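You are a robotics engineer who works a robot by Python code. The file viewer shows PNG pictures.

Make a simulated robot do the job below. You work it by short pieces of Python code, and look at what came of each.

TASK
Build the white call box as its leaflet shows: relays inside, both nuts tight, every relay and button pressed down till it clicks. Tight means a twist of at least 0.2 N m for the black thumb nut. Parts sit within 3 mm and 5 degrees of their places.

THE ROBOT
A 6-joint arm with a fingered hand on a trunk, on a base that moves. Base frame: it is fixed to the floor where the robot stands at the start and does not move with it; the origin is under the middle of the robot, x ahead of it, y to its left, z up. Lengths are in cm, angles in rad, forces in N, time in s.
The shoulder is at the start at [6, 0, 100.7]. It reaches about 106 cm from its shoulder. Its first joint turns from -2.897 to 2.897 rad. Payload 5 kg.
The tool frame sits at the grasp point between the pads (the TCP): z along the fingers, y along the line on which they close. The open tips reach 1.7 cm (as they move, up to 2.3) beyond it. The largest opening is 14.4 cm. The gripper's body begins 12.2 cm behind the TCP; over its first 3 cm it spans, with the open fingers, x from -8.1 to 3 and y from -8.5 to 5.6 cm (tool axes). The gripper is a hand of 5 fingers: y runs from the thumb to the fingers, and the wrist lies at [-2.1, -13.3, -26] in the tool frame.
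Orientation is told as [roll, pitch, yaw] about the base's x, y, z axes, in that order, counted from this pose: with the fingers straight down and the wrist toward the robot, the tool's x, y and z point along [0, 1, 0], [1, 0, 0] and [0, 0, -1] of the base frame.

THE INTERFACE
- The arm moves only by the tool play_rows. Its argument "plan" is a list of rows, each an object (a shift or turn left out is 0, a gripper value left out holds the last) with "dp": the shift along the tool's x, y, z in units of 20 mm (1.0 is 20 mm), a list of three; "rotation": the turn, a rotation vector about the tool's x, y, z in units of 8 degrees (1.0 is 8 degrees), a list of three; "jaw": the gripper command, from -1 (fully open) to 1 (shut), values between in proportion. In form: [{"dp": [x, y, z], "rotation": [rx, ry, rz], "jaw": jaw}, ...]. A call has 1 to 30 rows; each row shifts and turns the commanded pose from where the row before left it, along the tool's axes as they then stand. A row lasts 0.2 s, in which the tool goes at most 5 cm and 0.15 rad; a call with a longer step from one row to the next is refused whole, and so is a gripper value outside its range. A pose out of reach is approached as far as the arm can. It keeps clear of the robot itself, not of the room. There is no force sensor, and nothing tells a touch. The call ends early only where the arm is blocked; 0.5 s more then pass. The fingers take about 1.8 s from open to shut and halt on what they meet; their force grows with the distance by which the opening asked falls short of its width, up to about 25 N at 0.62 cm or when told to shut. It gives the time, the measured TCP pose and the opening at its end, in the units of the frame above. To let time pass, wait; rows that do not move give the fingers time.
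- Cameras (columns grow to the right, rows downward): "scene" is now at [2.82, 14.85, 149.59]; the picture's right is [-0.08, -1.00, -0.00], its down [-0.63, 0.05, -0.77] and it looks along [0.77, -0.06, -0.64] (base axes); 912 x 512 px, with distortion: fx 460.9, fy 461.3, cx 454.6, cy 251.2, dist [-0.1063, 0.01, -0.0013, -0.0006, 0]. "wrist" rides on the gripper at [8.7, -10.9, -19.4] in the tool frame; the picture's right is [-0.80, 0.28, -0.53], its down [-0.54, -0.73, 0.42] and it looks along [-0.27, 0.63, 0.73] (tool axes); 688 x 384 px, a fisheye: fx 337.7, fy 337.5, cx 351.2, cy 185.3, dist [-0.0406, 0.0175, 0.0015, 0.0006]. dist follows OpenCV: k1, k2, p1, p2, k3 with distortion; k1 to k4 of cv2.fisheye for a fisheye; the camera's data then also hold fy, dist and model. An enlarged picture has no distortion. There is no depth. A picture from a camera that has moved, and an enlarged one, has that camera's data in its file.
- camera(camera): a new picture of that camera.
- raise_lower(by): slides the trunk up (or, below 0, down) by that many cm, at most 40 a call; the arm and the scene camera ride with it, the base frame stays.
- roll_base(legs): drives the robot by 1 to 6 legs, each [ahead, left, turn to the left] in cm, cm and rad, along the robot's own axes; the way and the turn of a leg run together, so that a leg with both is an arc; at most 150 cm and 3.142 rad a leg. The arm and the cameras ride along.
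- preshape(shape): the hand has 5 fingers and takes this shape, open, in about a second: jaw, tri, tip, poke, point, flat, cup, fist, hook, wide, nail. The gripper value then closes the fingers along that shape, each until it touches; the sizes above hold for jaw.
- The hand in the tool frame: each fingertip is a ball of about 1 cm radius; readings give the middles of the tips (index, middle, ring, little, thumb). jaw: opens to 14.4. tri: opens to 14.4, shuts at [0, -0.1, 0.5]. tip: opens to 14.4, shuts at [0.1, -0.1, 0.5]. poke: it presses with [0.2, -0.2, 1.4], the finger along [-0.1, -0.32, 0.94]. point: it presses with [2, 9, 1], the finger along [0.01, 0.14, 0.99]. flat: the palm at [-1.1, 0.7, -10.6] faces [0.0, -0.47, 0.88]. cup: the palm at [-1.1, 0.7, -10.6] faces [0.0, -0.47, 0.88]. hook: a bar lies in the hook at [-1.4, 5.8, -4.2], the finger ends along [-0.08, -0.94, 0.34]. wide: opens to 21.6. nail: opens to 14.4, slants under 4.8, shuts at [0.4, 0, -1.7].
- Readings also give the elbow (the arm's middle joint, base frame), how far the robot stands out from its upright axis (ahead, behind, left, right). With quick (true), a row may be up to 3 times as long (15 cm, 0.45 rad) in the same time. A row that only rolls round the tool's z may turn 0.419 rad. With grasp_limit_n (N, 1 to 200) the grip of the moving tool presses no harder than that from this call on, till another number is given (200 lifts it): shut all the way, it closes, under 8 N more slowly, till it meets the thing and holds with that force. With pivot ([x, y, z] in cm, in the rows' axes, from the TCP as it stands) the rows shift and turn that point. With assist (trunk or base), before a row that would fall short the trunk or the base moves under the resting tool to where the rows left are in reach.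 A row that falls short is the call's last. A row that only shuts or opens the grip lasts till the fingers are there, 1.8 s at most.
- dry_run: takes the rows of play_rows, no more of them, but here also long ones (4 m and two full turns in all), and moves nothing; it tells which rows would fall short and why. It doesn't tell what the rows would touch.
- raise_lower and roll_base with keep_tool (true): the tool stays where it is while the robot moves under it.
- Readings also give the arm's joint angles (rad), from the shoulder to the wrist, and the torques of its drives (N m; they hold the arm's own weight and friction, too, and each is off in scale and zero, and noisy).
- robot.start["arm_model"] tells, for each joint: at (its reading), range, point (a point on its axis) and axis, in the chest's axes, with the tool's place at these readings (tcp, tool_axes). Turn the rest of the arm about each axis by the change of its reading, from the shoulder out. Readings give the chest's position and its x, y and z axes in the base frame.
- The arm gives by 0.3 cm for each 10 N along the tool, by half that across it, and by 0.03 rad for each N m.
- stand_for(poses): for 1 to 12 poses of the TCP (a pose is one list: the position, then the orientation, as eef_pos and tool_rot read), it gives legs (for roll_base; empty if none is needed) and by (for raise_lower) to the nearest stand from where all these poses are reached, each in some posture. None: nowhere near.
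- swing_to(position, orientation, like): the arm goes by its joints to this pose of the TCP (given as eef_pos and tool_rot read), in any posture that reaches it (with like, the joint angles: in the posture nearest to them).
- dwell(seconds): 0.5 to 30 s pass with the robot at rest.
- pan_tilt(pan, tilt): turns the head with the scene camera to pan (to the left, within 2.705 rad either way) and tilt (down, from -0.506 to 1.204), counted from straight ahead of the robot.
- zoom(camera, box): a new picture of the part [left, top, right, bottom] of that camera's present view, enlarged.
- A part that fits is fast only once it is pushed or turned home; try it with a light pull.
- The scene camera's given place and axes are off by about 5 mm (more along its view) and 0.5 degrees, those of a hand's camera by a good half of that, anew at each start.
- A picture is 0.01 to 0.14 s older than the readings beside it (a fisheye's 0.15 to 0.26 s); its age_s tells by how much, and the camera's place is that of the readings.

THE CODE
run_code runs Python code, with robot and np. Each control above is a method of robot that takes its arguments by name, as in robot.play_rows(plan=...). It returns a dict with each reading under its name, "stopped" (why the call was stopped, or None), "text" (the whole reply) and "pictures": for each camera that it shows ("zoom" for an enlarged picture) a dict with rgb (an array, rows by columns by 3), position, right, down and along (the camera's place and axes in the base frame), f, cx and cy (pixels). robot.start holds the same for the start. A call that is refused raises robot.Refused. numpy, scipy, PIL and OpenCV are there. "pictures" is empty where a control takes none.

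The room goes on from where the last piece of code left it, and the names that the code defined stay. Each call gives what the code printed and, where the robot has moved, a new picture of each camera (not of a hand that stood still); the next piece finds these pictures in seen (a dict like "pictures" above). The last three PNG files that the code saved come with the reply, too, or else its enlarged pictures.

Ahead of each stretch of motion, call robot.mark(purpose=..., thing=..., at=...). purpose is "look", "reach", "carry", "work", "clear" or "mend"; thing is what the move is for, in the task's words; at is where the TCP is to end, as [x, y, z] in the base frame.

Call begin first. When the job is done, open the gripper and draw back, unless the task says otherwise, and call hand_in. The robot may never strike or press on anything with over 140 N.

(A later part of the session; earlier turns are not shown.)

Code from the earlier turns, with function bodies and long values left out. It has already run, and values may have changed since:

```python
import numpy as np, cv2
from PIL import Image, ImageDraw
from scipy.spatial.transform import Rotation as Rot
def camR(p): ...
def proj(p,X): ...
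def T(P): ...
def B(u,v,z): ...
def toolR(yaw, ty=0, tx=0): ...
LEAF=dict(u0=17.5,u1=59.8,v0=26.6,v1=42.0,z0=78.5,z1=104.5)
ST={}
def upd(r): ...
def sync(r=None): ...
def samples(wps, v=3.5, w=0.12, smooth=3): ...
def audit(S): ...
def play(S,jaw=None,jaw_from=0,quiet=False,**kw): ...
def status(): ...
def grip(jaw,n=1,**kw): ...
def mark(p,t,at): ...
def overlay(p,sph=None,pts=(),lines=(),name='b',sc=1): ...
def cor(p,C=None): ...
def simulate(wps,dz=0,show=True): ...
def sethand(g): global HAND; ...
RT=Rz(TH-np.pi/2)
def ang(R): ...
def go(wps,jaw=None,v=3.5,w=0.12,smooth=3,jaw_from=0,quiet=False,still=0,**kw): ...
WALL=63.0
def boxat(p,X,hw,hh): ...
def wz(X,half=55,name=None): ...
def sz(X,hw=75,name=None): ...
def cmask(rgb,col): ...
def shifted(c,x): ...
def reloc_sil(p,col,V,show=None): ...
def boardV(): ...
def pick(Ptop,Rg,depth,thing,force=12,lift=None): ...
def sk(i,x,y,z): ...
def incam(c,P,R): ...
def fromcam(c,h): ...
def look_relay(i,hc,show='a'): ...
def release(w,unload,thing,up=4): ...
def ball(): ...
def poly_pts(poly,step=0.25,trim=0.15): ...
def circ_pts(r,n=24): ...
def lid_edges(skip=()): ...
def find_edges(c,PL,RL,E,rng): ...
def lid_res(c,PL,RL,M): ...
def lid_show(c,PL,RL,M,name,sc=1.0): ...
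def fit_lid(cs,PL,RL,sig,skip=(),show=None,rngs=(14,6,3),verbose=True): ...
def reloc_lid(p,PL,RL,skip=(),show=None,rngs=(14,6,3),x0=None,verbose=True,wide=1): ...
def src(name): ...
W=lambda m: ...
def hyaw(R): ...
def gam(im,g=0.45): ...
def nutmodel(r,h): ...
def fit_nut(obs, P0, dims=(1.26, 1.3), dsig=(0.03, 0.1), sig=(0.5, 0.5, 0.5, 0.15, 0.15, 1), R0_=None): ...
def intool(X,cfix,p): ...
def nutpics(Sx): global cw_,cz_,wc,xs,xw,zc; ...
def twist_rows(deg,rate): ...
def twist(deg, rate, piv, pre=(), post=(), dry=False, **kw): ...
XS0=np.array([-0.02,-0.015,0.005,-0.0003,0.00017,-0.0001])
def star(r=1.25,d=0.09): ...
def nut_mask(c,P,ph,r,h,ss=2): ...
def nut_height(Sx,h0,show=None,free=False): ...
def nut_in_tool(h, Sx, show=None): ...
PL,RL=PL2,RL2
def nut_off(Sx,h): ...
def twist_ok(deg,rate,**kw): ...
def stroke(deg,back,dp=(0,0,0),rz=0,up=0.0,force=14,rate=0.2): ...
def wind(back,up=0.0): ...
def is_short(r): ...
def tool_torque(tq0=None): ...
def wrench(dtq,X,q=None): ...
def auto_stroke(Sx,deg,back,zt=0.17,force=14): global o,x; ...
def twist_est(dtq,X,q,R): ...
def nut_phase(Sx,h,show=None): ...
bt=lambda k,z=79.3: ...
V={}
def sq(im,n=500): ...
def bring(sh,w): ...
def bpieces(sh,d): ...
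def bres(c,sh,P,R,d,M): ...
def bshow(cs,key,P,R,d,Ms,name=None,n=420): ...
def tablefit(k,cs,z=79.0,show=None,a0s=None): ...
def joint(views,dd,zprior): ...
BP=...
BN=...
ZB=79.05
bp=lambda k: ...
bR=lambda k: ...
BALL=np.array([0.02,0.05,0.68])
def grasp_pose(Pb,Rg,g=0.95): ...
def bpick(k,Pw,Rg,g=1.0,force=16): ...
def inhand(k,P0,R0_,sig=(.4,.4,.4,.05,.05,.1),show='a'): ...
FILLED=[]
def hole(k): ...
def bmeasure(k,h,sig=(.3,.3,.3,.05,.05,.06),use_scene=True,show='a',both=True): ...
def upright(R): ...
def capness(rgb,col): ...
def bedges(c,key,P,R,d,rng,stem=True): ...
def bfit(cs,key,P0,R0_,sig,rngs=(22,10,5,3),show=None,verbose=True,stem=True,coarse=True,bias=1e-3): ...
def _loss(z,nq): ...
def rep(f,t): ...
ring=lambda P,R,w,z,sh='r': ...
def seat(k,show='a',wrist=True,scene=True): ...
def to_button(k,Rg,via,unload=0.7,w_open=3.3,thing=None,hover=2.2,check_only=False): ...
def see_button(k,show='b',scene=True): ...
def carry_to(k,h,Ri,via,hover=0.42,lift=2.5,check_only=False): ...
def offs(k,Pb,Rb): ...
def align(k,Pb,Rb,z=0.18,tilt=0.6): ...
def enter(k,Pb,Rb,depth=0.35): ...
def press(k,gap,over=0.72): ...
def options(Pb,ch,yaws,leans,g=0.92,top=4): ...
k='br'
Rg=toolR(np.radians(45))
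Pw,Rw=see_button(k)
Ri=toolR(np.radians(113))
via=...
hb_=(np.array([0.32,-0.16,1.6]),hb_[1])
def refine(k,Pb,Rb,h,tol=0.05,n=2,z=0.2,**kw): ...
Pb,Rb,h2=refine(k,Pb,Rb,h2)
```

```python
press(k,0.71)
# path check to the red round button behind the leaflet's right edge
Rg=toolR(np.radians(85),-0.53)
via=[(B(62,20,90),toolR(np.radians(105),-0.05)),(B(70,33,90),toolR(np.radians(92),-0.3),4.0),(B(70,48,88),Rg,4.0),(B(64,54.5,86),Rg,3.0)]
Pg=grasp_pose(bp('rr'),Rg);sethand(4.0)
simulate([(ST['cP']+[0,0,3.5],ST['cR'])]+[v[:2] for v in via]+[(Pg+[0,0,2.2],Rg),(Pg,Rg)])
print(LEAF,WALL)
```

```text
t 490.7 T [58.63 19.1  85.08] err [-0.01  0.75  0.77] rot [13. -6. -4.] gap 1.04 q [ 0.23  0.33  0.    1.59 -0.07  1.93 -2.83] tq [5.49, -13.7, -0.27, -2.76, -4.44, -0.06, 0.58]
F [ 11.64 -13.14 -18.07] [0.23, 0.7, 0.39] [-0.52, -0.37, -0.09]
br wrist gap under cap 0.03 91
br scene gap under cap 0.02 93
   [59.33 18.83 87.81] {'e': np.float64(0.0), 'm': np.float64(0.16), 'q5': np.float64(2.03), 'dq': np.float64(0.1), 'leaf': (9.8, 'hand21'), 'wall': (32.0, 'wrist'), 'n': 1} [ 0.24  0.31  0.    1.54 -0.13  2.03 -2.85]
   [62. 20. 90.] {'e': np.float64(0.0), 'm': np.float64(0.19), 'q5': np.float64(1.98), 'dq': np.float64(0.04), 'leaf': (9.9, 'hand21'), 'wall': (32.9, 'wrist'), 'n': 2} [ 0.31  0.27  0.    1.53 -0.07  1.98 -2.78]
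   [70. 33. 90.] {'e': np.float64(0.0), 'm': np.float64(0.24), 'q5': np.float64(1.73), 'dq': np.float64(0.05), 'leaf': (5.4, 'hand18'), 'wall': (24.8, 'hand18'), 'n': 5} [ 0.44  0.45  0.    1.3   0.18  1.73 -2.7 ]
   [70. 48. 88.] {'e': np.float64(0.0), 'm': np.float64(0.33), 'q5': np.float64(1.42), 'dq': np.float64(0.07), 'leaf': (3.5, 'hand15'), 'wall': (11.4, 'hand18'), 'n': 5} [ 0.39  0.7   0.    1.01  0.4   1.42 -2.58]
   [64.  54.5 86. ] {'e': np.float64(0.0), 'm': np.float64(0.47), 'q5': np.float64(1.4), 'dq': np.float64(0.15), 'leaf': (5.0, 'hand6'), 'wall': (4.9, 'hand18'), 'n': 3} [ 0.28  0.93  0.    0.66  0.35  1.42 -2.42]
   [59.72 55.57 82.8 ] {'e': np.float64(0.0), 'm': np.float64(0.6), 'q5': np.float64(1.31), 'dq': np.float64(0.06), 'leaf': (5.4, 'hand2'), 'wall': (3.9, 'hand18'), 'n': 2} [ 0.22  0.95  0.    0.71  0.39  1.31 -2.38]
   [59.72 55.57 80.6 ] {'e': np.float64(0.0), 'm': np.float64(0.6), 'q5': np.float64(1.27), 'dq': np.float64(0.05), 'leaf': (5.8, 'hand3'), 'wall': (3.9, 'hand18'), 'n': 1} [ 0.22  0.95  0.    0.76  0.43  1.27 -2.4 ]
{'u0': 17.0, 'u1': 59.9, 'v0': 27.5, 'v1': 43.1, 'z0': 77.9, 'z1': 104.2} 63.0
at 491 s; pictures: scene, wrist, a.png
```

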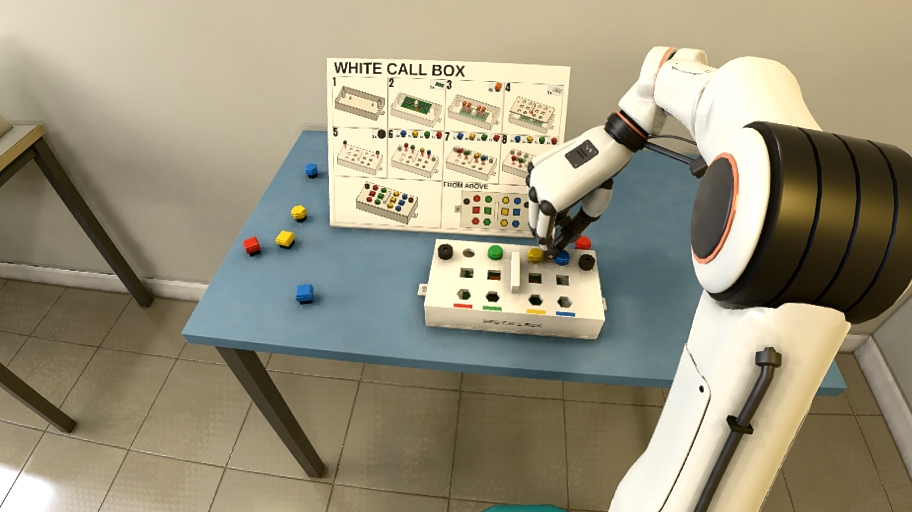

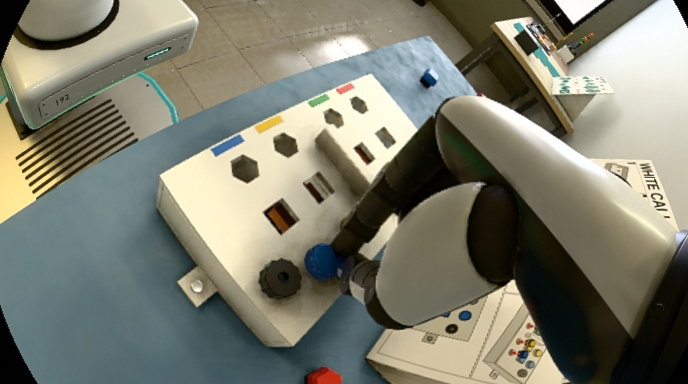

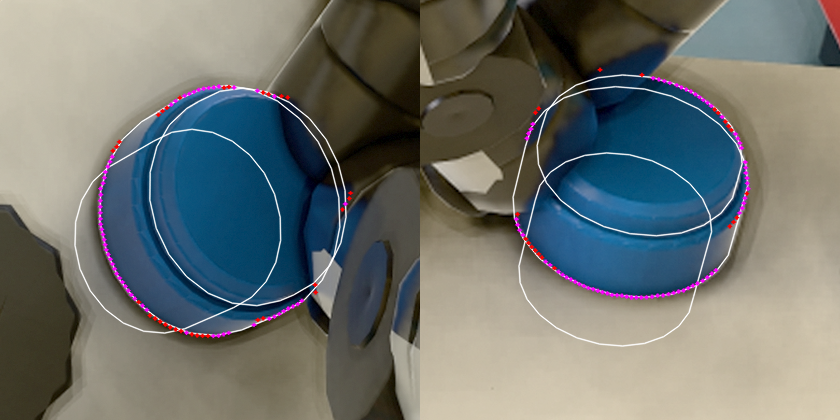

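```python
FILLED.append(('r',3))
k='rr'
via=[(B(63.5,21,90),toolR(np.radians(104),-0.07)),(B(71,33,90),toolR(np.radians(92),-0.3),4.0),(B(71,48,88),Rg,4.0),(B(65,54.3,86.3),Rg,3.0)]
to_button(k,Rg,via,unload=1.2,w_open=2.8,thing=BN['br'])
Pw,Rw=see_button(k)
wl=wz(bp(k),110,'a')
```

```text
{'e': np.float64(0.0), 'm': np.float64(0.17), 'q5': np.float64(1.31), 'leaf': (np.float64(4.6), 'hand15'), 'wall': (np.float64(3.9), 'hand18'), 'n': 19}
t 496.2 T [59.77 55.38 82.63] err [-0.16 -0.11 -0.17] rot [ 4.  0. -3.] gap 3.63 q [ 0.22  0.93  0.    0.75  0.41  1.29 -2.39] tq [0.27, -35.5, -0.16, -14.53, 2.46, 0.44, 0.0]
[]
rr at [59.69 56.14 79.18] ang [ 0. -0. -0.] [(124, 157, 0.57)] sd [0.02 0.03 0.02] [0. 0. 0.] bias [0.]
   yaw -9.68454872868109e-06 vs 0
at 496 s; pictures: scene, wrist, b.png, a.png
```

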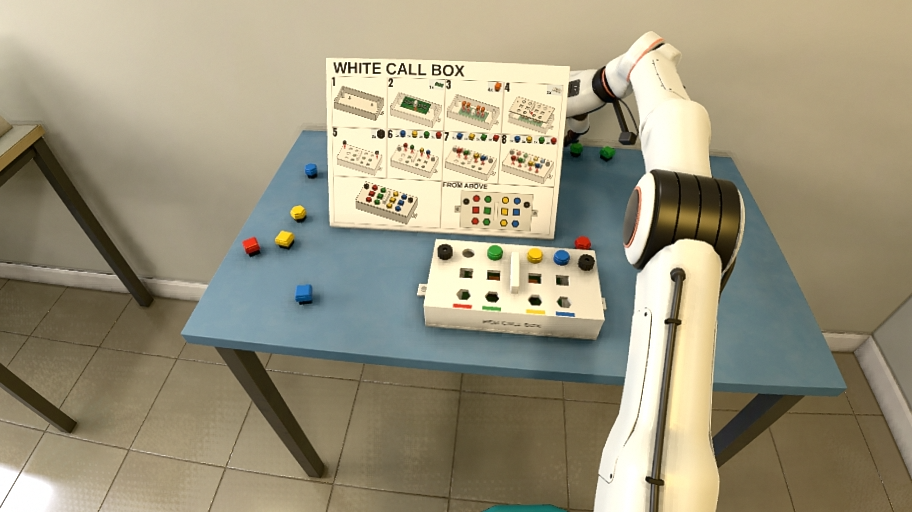

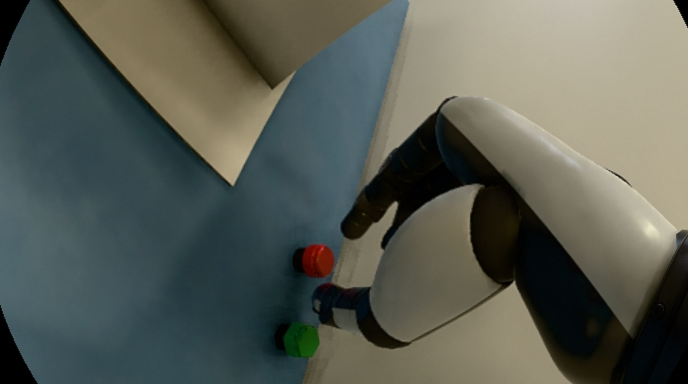

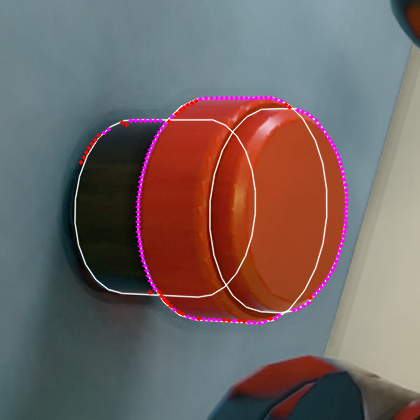

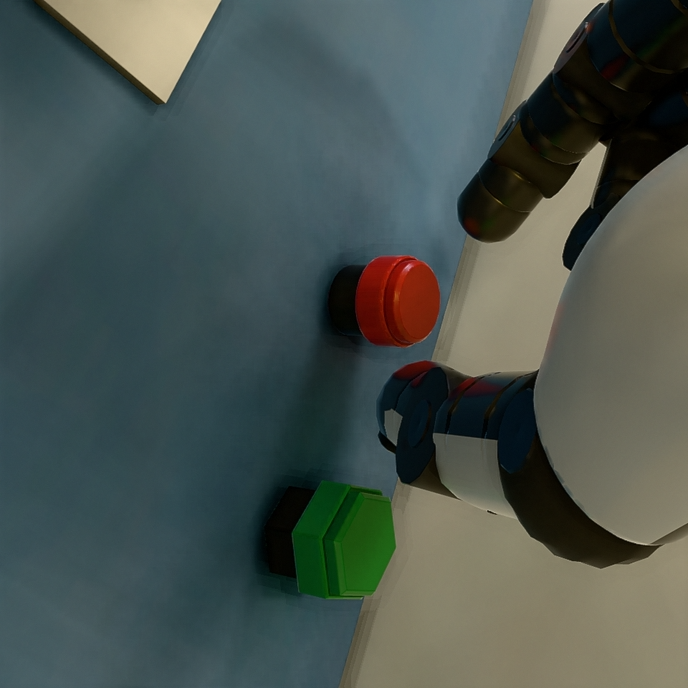

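```python
def see_button(k,show='b'):
    wa=wz(bp(k)+[0,0,.4],38);c=cor(wa)
    f=bfit([c],k,bp(k),bR(k),[.5,.5,.5,1e-4,1e-4,.1],show=show)
    if k[1]!='r': print('   yaw',ang(f[1])[2],'vs',BP[k][2])
    d=f[0]-c['position'];Pz=f[0]+d*(79.17-f[0][2])/d[2]
    return 0.6*f[0]+0.4*Pz,f[1]
def bpick(k,Pw,Rw,Rg,g=0.85,force=16):
    sync();Pg=grasp_pose(Pw,Rg,g);d=Pg-ST['cP']
    go([(ST['cP']+d*[1,1,0.35],Rg,1.0),(Pg,Rg,0.8)],quiet=True,still=1)
    w=wz(Pw+[0,0,.3],34);f=bfit([cor(w)],k,Pw,Rw,[.4,.4,.15,.003,.003,.05],verbose=False)
    e=grasp_pose(f[0],ST['R'],g)-ST['P'];et=ST['R'].T@e;print('before closing, off by',et,'z',round(e[2],2))
    xh=ST['R'][:,0]*[1,1,0];xh/=np.linalg.norm(xh);ex=e@xh
    if abs(ex)>0.16 or abs(e[2])>0.22: go([(ST['cP']+xh*ex*0.9+[0,0,e[2]*0.7],None,0.3)],quiet=True,smooth=1)
    grip(1.0,n=2,grasp_limit_n=force);status()
Pw,Rw=see_button(k)
bpick(k,Pw,Rw,Rg)
hb_=inhand(k,Pw,RT,show='b');print('ball to cap',RT.T@(ST['R']@(hb_[0]-BALL)))
```

```text
rr at [59.69 56.14 79.18] ang [ 0. -0. -0.] [(122, 159, 0.51)] sd [0.02 0.03 0.02] [0. 0. 0.] bias [0.]
before closing, off by [-0.09 -0.05  0.1 ] z -0.04
grip gap 1.75 tips [0.12, 1.88, 0.61] [-0.01, -2.1, 0.45] None
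t 499.2 T [59.75 55.81 80.47] err [ 0.01 -0.04 -0.15] rot [ 5. -1. -4.] gap 1.75 q [ 0.22  0.95  0.    0.76  0.43  1.26 -2.4 ] tq [0.23, -35.26, -0.23, -14.48, 2.3, 0.43, 0.06]
rr at [59.81 56.16 79.21] ang [-0.14 -2.22  0.  ] [(100, 125, 0.46)] sd [0.05 0.06 0.04] [0.5 0.4 0. ] bias [0.]
in tool [ 0.33 -0.03  1.26]
ball to cap [ 0.08  0.02 -0.66]
at 499 s; pictures: scene, wrist, b.png
```

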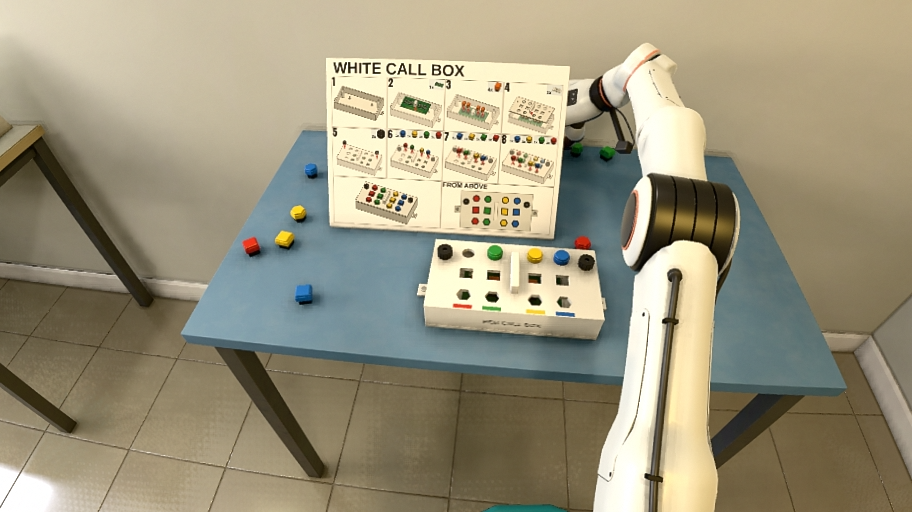

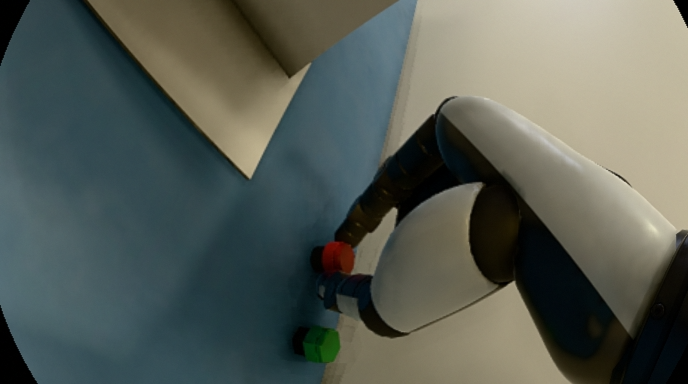

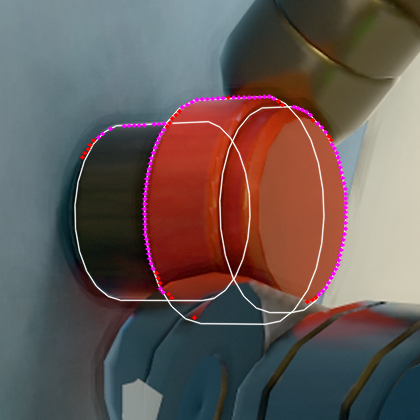

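```python
LEAN=-0.53;Rl=lambda y:toolR(np.radians(y),LEAN)
mark('carry',BN[k],hole(k)+[0,0,1.5])
P0=ST['cP'];sethand(2.4)
S=samples([(P0+[0,0,2.5],None,1.3),(B(63,54.5,86),Rg,3.0),(B(71,48,88),Rg,4.0),(B(71,32,89),Rl(88),4.5),(B(66,22,89),Rl(90),4.0),(B(60,19,88.6),Rl(90),2.5)]);a=audit(S);print(a)
assert a['leaf'][0]>2 and a['wall'][0]>2
play(S+[S[-1]]*2)
Pb,Rb,h2=bmeasure(k,hb_);print(h2[0])
```

```text
{'e': np.float64(0.0), 'm': np.float64(0.11), 'q5': np.float64(1.27), 'dq': np.float64(0.17), 'leaf': (np.float64(4.7), 'hand6'), 'wall': (np.float64(3.6), 'hand18'), 'q': array([ 0.37, -0.16,  0.  ,  2.13,  0.55,  1.27, -2.79]), 'n': 18}
t 503.6 T [59.99 18.96 88.46] err [-0.04 -0.01 -0.14] rot [ 6. -3.  3.] gap 1.7 q [ 0.38 -0.16  0.    2.13  0.56  1.26 -2.81] tq [-0.06, -12.86, -0.14, -13.88, 2.45, 1.32, 0.08]
reloc_lid wrist [-0.02 -0.16 -0.08] [-2.7 -0.4 -3.3] inl 304 / 323 med 0.15
rr at [60.11 19.02 87.21] ang [-0.63 -1.    5.36] [(117, 156, 0.51)] sd [0.02 0.03 0.02] [0.2 0.4 0. ] bias [-0.]
   wrist stem end vs hole [15.62  0.59  2.9 ] tilt/yaw [-0.7 -1.1  5.1]
reloc_lid scene [-0.04  0.01  0.  ] [0.1 0.3 0.4] inl 288 / 335 med 0.2
rr at [59.94 19.28 86.96] ang [-1.44 -2.41  5.35] [(74, 141, 1.12), (39, 133, 2.65)] sd [0.01 0.01 0.01] [0.3 0.4 0. ] bias [-0. -0.]
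   both  stem end vs hole [15.48  0.84  2.65] tilt/yaw [-1.6 -2.4  5.1]
[0.41 0.04 1.55]
at 504 s; pictures: scene, wrist, a.png
```

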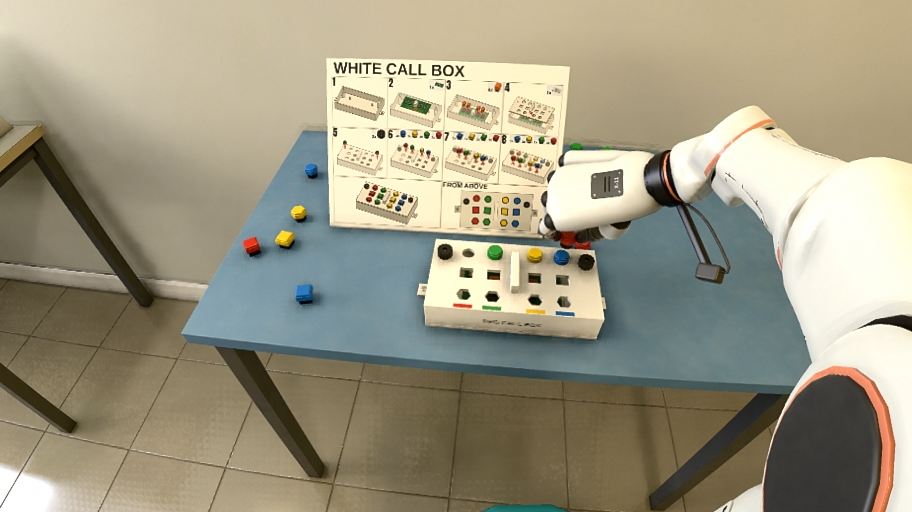

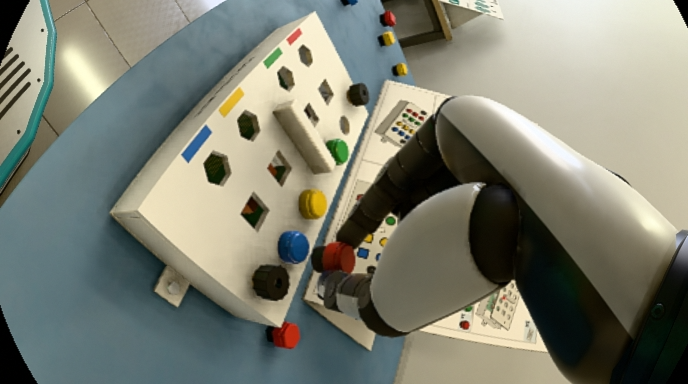

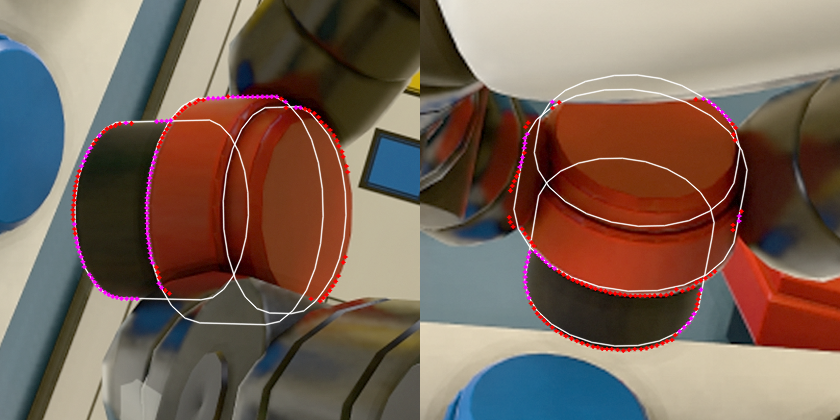

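```python
r=robot.dwell(seconds=0.5);upd(r);status()
Pb,Rb,h3=bmeasure(k,h2);print(h3[0])
def scene_only(k,P0,R0_,show='b'):
    zl=sz(PL,100);xs=reloc_lid(zl,PL,RL,skip=FILLED,verbose=False);c=shifted(cor(sz(P0,16)),xs)
    f=bfit([c],k,P0,R0_,(.3,.3,.3,.02,.02,.02),coarse=False,rngs=(14,6,3),show=show);d=f[0]-c['position'];print('   scene ray',RT.T@d/-d[2]);return f
f=scene_only(k,Pb,Rb)
```

```text
t 504.1 T [59.99 18.96 88.47] err [-0.04 -0.01 -0.13] rot [ 6. -3.  3.] gap 1.7 q [ 0.38 -0.15  0.    2.13  0.56  1.26 -2.81] tq [0.28, -13.23, -0.19, -13.69, 2.42, 1.37, 0.03]
reloc_lid wrist [-0.04 -0.13 -0.01] [-1.8 -0.2 -2.4] inl 303 / 323 med 0.15
rr at [60.07 19.06 87.16] ang [-0.69 -0.91  5.38] [(116, 155, 0.49)] sd [0.02 0.03 0.02] [0.3 0.4 0. ] bias [-0.]
   wrist stem end vs hole [15.59  0.63  2.85] tilt/yaw [-0.8 -1.   5.1]
reloc_lid scene [-0.04  0.01  0.  ] [0.1 0.3 0.4] inl 285 / 335 med 0.21
rr at [59.94 19.27 86.97] ang [-1.22 -2.    5.37] [(72, 157, 1.42), (47, 135, 1.97)] sd [0.01 0.01 0.01] [0.2 0.3 0. ] bias [-0. -0.]
   both  stem end vs hole [15.47  0.83  2.65] tilt/yaw [-1.3 -2.   5.1]
[0.43 0.   1.48]
rr at [59.93 19.11 87.07] ang [-0.89 -0.71  5.38] [(83, 139, 0.61)] sd [0.21 0.03 0.21] [0.4 0.4 0. ] bias [-0.]
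   scene ray [ 0.24  1.05 -1.  ]
at 504 s; pictures: scene, wrist, a.png, b.png
```

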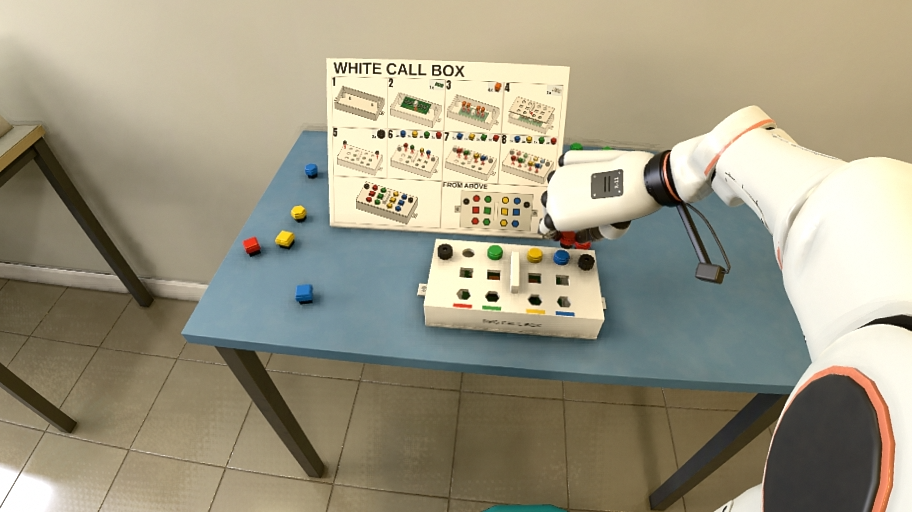

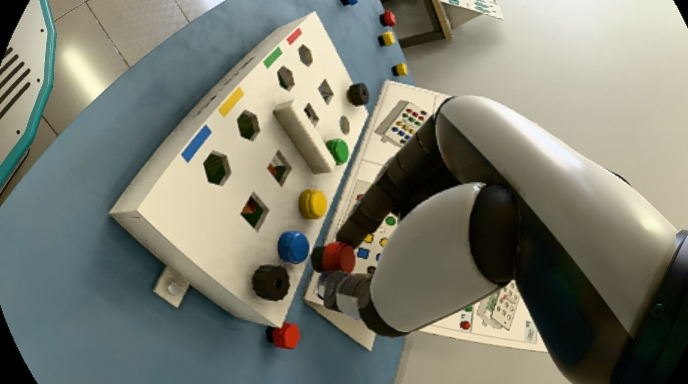

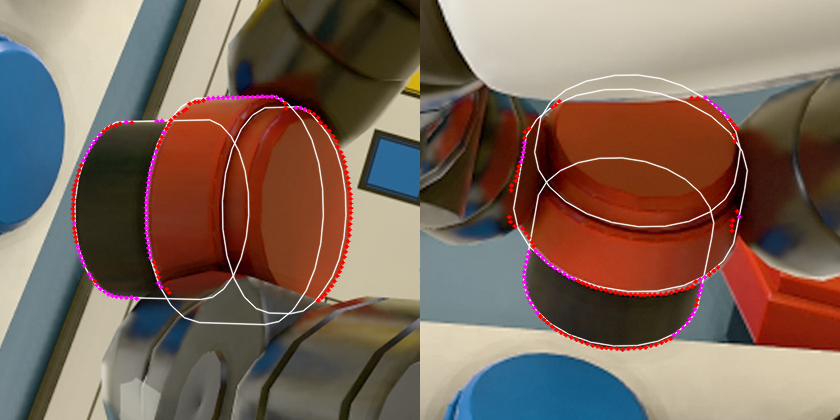

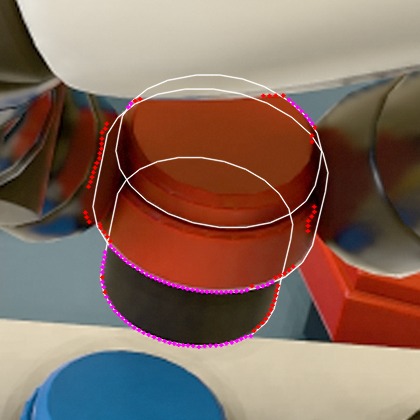

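```python
Ri=Rl(56)
hR=h3[1];ax=Ri@hR[:,2];Ri=Rot.from_rotvec(0.6*np.cross(ax,RL[:,2])).as_matrix()@Ri
hb_=(h3[0]-0.06*np.array([-.37,.46,.81]),hR)
Pt=hole(k)+[0,0,1.11+0.5]-Ri@hb_[0];sethand(2.4)
S=samples([(B(47,18.4,88.5),Rl(62),3.5),(Pt+[0,0,1.4],Ri,2.0),(Pt,Ri,0.7)]);a=audit(S);print(a)
play(S+[S[-1]]*3);tq0=np.array(ST['r']['joint torques'])
Pb,Rb,h2=bmeasure(k,hb_,use_scene=False);print(h2[0],hb_[0])
zs_=sz(hole(k)+[0,0,1],30,'b')
```

```text
{'e': np.float64(0.0), 'm': np.float64(0.25), 'q5': np.float64(0.32), 'dq': np.float64(0.45), 'leaf': (np.float64(9.9), 'hand13'), 'wall': (np.float64(40.2), 'hand18'), 'q': array([-0.35, -0.29,  0.  ,  2.31, -0.23,  0.32, -0.67]), 'n': 10}
t 506.9 T [44.34 18.08 86.01] err [ 0.05 -0.01 -0.29] rot [ 2. -2.  3.] gap 1.7 q [-0.34 -0.28  0.    2.32 -0.21  0.31 -0.7 ] tq [0.37, -11.86, -0.16, -15.4, -0.02, -2.28, 0.06]
reloc_lid wrist [-0.06 -0.22 -0.09] [ 0.7  1.8 -0.2] inl 129 / 164 med 0.15
rr at [44.31 17.21 85.41] ang [  1.14   0.93 -28.55] [(69, 128, 0.97)] sd [0.06 0.02 0.04] [0.3 0.4 0. ] bias [-0.]
   wrist stem end vs hole [-0.21 -1.1   1.07] tilt/yaw [  0.9   1.1 -28.8]
[ 0.78 -0.59  0.27] [ 0.45 -0.02  1.43]
at 507 s; pictures: scene, wrist, a.png, b.png
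```

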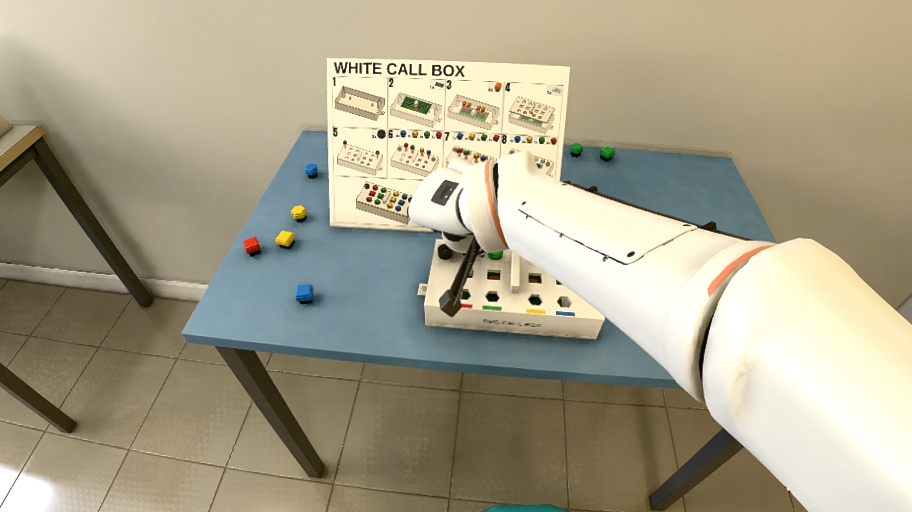

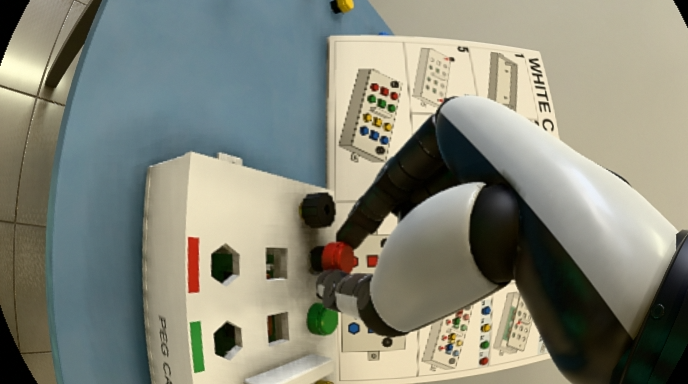

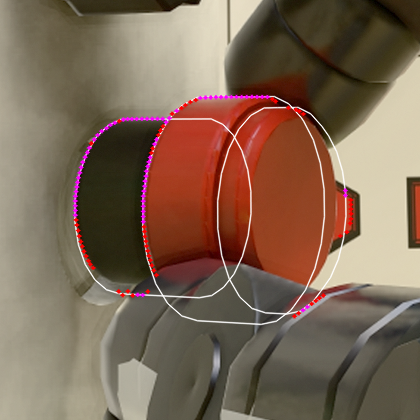

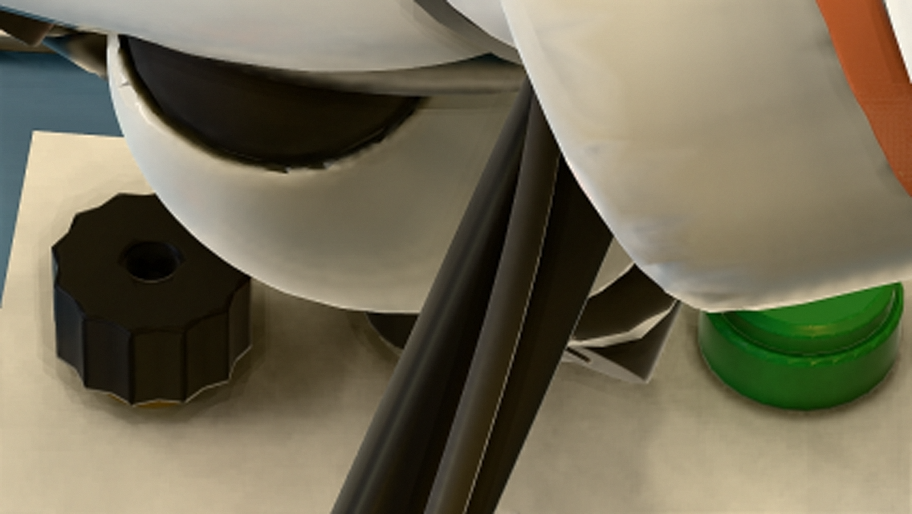

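```python
def bmono(k,h,sig=(.08,.08,.08,.02,.02,.03),show='a'):
    # wrist camera only; the depth is held by the known grip
    P0=ST['P']+ST['R']@h[0];R0_=ST['R']@h[1]
    wl=wz(PL*0.45+0.55*hole(k),150);xw=reloc_lid(wl,PL,RL,skip=FILLED,show='c')
    w=wz(P0,36);cw=shifted(cor(w),xw);c0=cor(w);Q=camR(cw)@camR(c0).T
    P0=cw['position']+Q@(P0-c0['position']);R0_=Q@R0_
    f=bfit([cw],k,P0,R0_,sig,coarse=False,rngs=(8,4,3))
    d=f[0]-cw['position'];n=d/np.linalg.norm(d);free=np.linalg.norm(d)-np.linalg.norm(P0-cw['position']);P=f[0]-n*free
    for t,Pq in(('size depth',f[0]),('grip depth',P)): print('  ',t,np.round(offs(k,Pq,f[1]),3))
    print('   tilt/yaw',np.round(Rot.from_matrix(RL.T@f[1]).as_euler('xyz',degrees=True),1),'depth diff %.2f'%free,'ray',RT.T@n/-n[2])
    c2=dict(cw);c2['rgb']=gam(cw['rgb'],.6)
    overlay(c2,lines=[ring(hole(k),RL,2.08,0,k[1]),ring(f[0],f[1],2.0,-1.11,k[1]),ring(f[0],f[1],2.5,0,k[1]),ring(f[0],f[1],1.98,1.303,k[1])],name=show,sc=1.4)
    return P,f[1]
Pb,Rb=bmono(k,hb_)
```

```text
reloc_lid wrist [-0.07 -0.22 -0.09] [ 0.5  2.3 -0.2] inl 124 / 161 med 0.18
rr at [44.3  18.05 84.84] ang [  0.3    0.51 -28.57] [(100, 154, 0.57)] sd [0.04 0.02 0.03] [0.2 0.3 0. ] bias [-0.]
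   size depth [-0.22 -0.28  0.51]
   grip depth [-0.2  -0.01  0.34]
   tilt/yaw [  0.2   0.5 -28.9] depth diff -0.32 ray [ 0.06  1.61 -1.  ]
at 507 s; pictures: c.png, a.png
```

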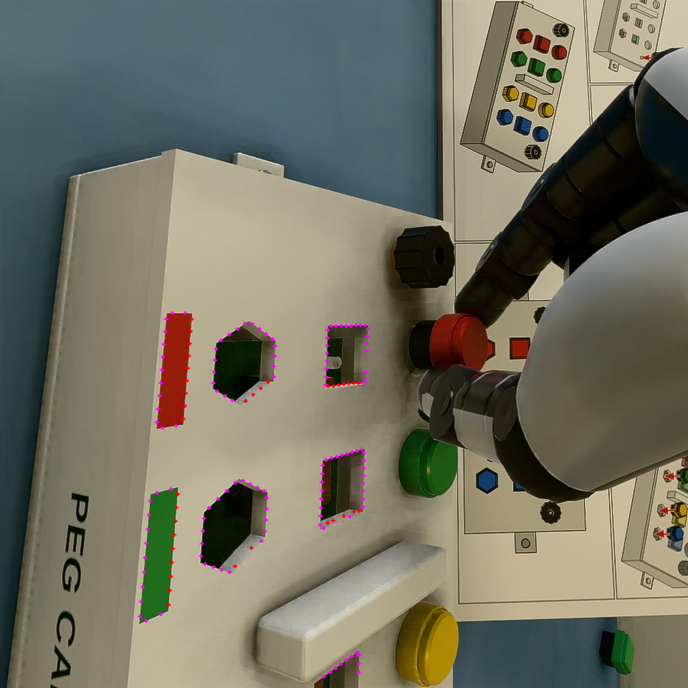

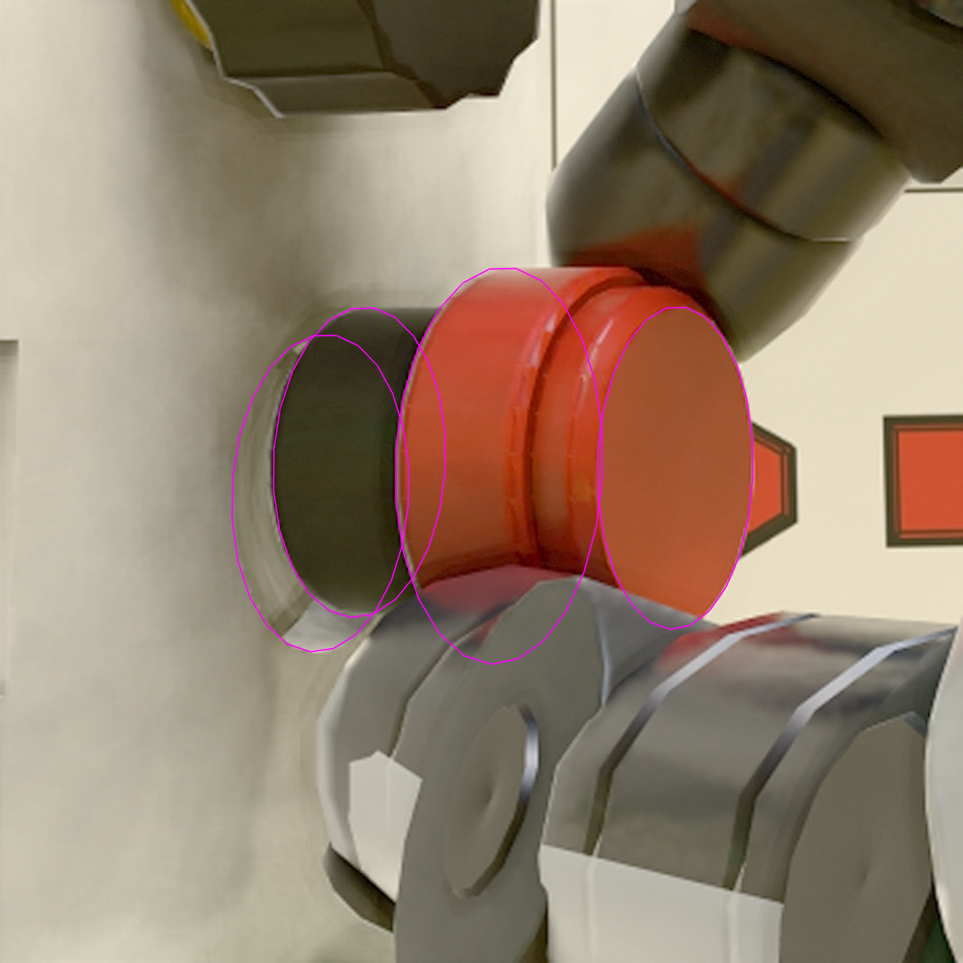

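```python
zl=sz(PL,100);xs=reloc_lid(zl,PL,RL,skip=FILLED);z=sz(hole(k)+[0,0,.3],9);cz=shifted(cor(z),xs if xs is not None else XS0)
c2=dict(cz);c2['rgb']=gam(cz['rgb'],.6);n=RT@np.array([0.06,1.61,-1]);n/=np.linalg.norm(n)
overlay(c2,lines=[ring(hole(k),RL,2.08,0)]+[ring(Pb+n*t,Rb,2.0,-1.11)[8:20] for t in(-.6,0,.6)],name='a',sc=1.3)
for t in(-.6,0,.6): print(t,proj(cz,Pb+n*t+Rb@np.array([-.707,-.707,-1.11]))*1.3)
```

```text
reloc_lid scene [-0.03  0.04  0.01] [0.5 0.1 0.5] inl 215 / 253 med 0.2
-0.6 [465.39 358.36]
0 [472.19 343.49]
0.6 [478.89 328.85]
at 507 s; pictures: a.png
```

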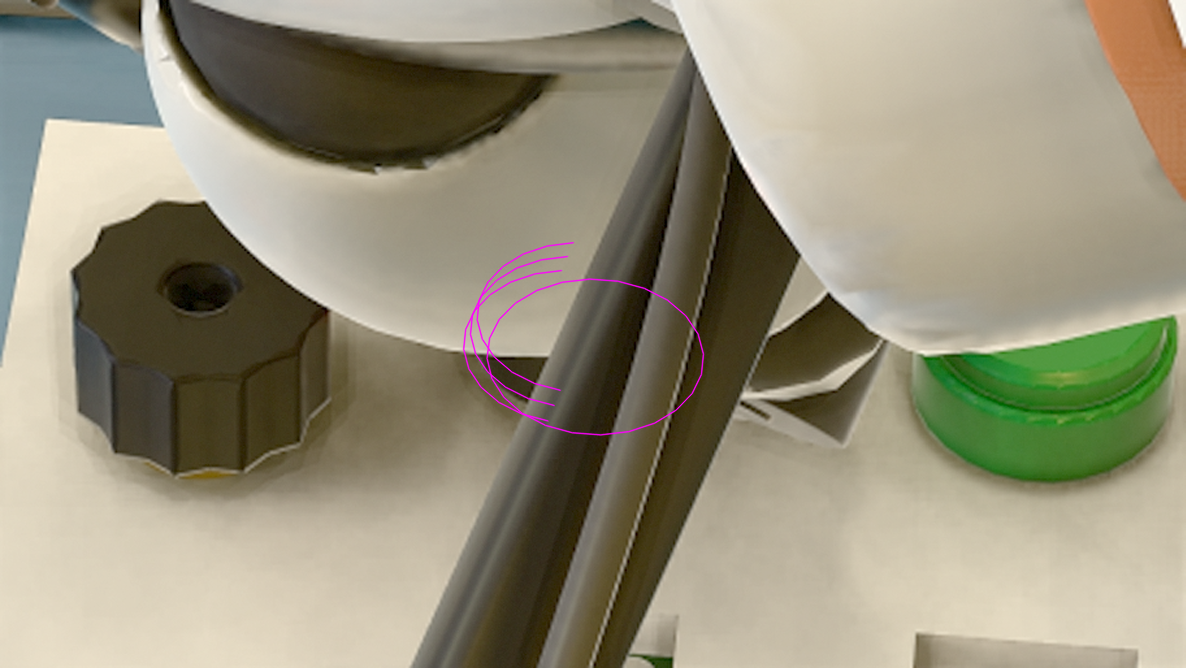

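```python
c2['rgb']=gam(cz['rgb'],.5)
im0=overlay(c2,name=None,sc=6);im=overlay(c2,lines=[ring(Pb+n*t,Rb,2.0,-1.11)[8:20] for t in(-.4,0,.4)],name=None,sc=6)
Image.fromarray(np.hstack([im0[1500:2100,2000:2600],im[1500:2100,2000:2600]])).save('a.png')
```

```text
at 507 s; pictures: a.png
```

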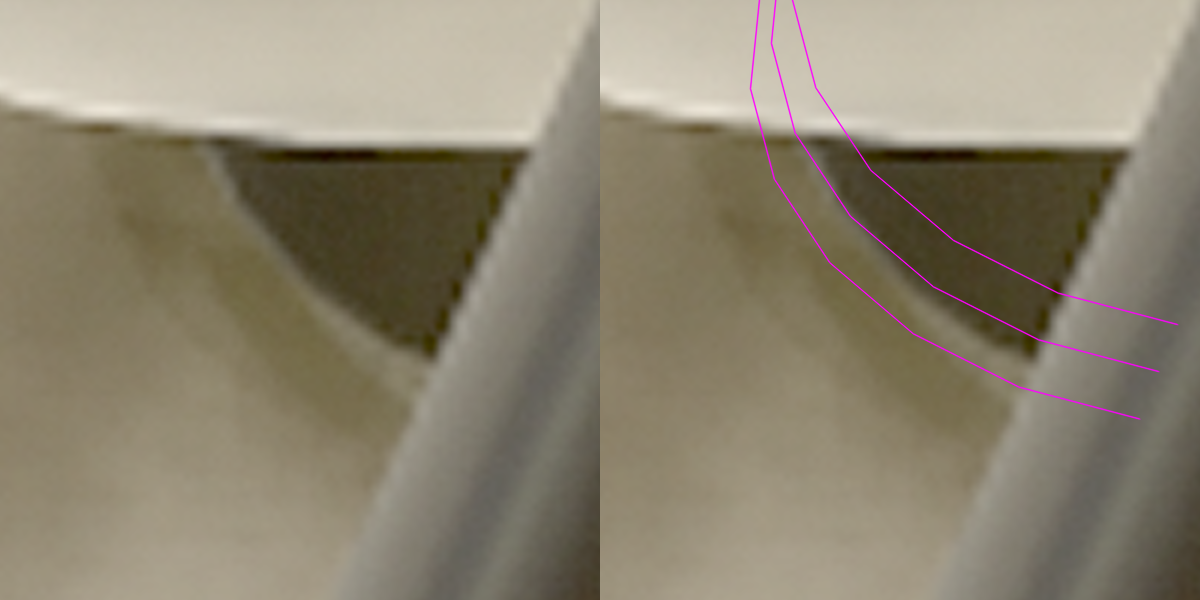

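```python
nt=ST['R'].T@n;hb_=(hb_[0]-0.05*nt,hb_[1])
Pb=Pb-0.05*n
Pc,Rc=align(k,Pb,Rb,z=0.22,tilt=0)
go([(Pc,Rc,0.15)],still=3,smooth=1)
Pb,Rb=bmono(k,hb_)
```

```text
t 508.0 T [44.36 18.06 86.  ] err [-0.09  0.14 -0.16] rot [ 2. -2.  3.] gap 1.7 q [-0.34 -0.28  0.    2.32 -0.19  0.31 -0.71] tq [0.15, -11.95, -0.29, -15.48, 0.0, -2.34, 0.05]
reloc_lid wrist [-0.12 -0.21 -0.06] [-0.1  2.1  0.3] inl 125 / 166 med 0.17
rr at [44.49 18.11 84.76] ang [  0.1    0.59 -28.61] [(107, 147, 0.56)] sd [0.04 0.02 0.02] [0.3 0.3 0. ] bias [-0.]
   size depth [-0.02 -0.22  0.42]
   grip depth [-0.02 -0.07  0.33]
   tilt/yaw [ -0.    0.5 -28.9] depth diff -0.18 ray [ 0.06  1.6  -1.  ]
at 508 s; pictures: scene, wrist, c.png, a.png
```

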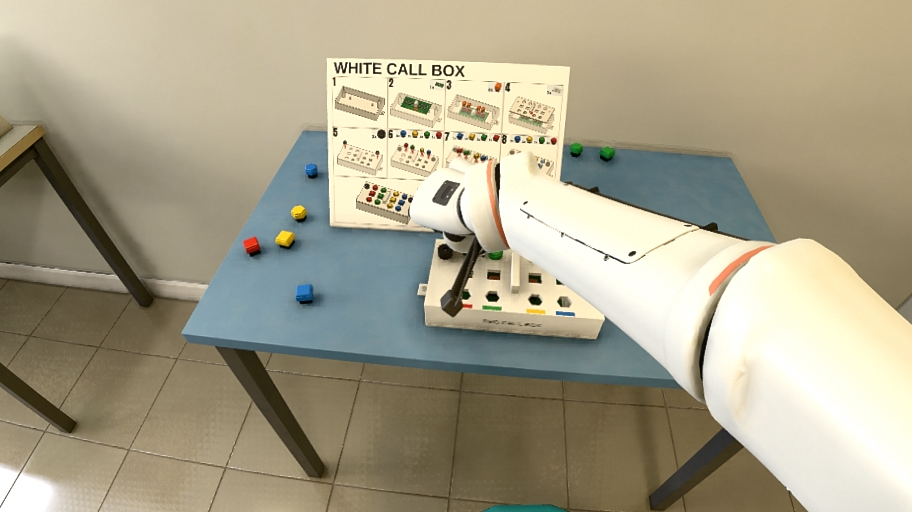

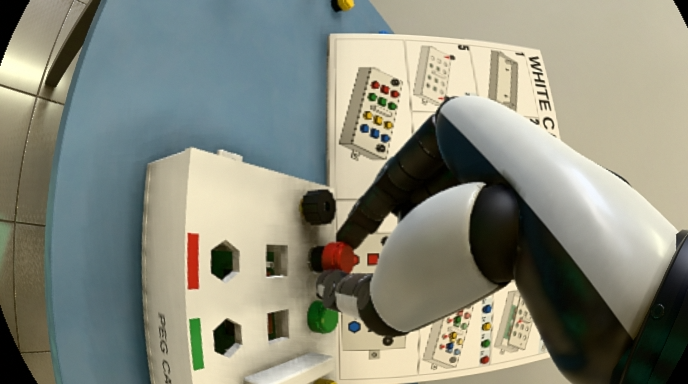

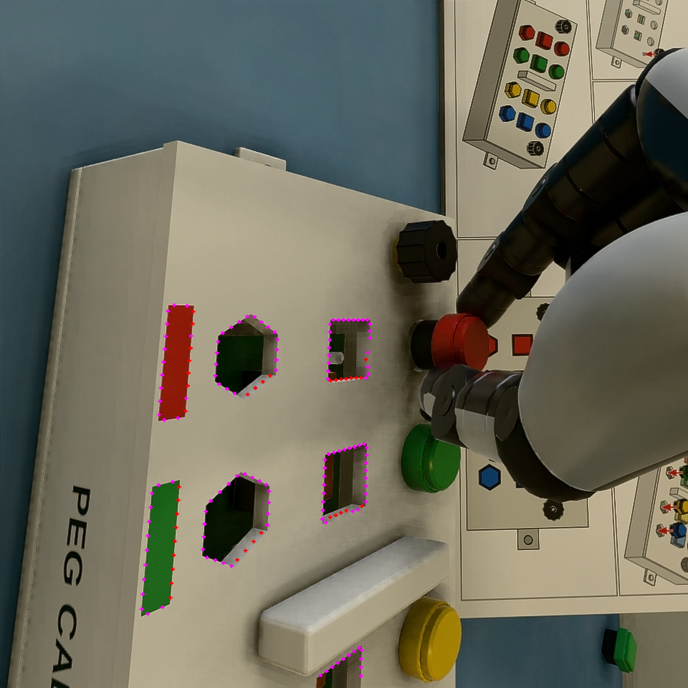

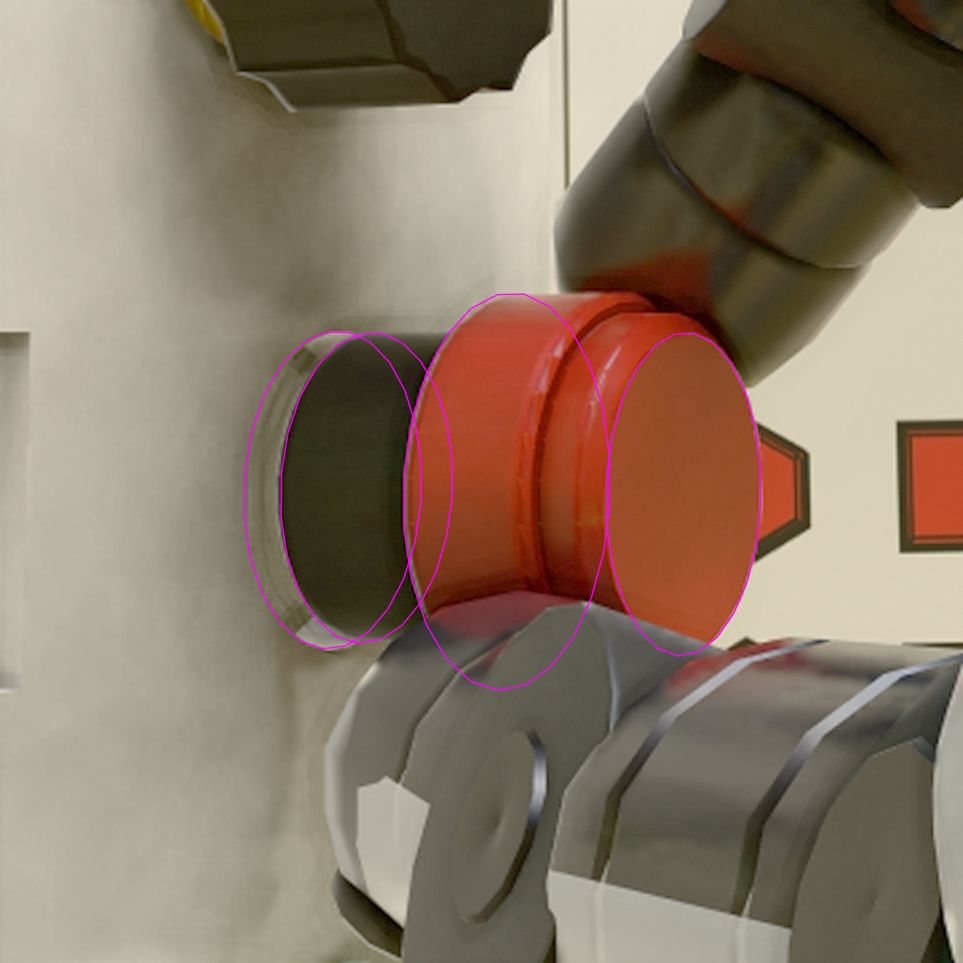

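```python
enter(k,Pb,Rb,depth=0.35)
Pb,Rb=bmono(k,hb_)
```

```text
t 509.5 T [44.53 18.2  85.31] err [ 0.04  0.02 -0.17] rot [ 2. -2.  3.] gap 1.7 q [-0.33 -0.27  0.    2.33 -0.19  0.29 -0.7 ] tq [0.38, -12.43, -0.24, -15.16, 0.1, -2.3, 0.0]
dtq [ 0.01 -0.57 -0.08  0.24  0.12 -0.02 -0.06] F [ 2.65 -1.41  0.47]
reloc_lid wrist [-0.13 -0.17  0.03] [ 1.4 -0.4 -0.5] inl 122 / 160 med 0.16
rr at [44.53 18.37 83.92] ang [  1.23   1.1  -28.49] [(88, 105, 0.33)] sd [0.06 0.03 0.04] [0.4 0.5 0. ] bias [0.]
   size depth [ 0.01  0.06 -0.42]
   grip depth [ 0.02  0.16 -0.47]
   tilt/yaw [  0.9   1.3 -28.8] depth diff -0.11 ray [ 0.06  1.61 -1.  ]
at 510 s; pictures: scene, wrist, c.png, a.png
```

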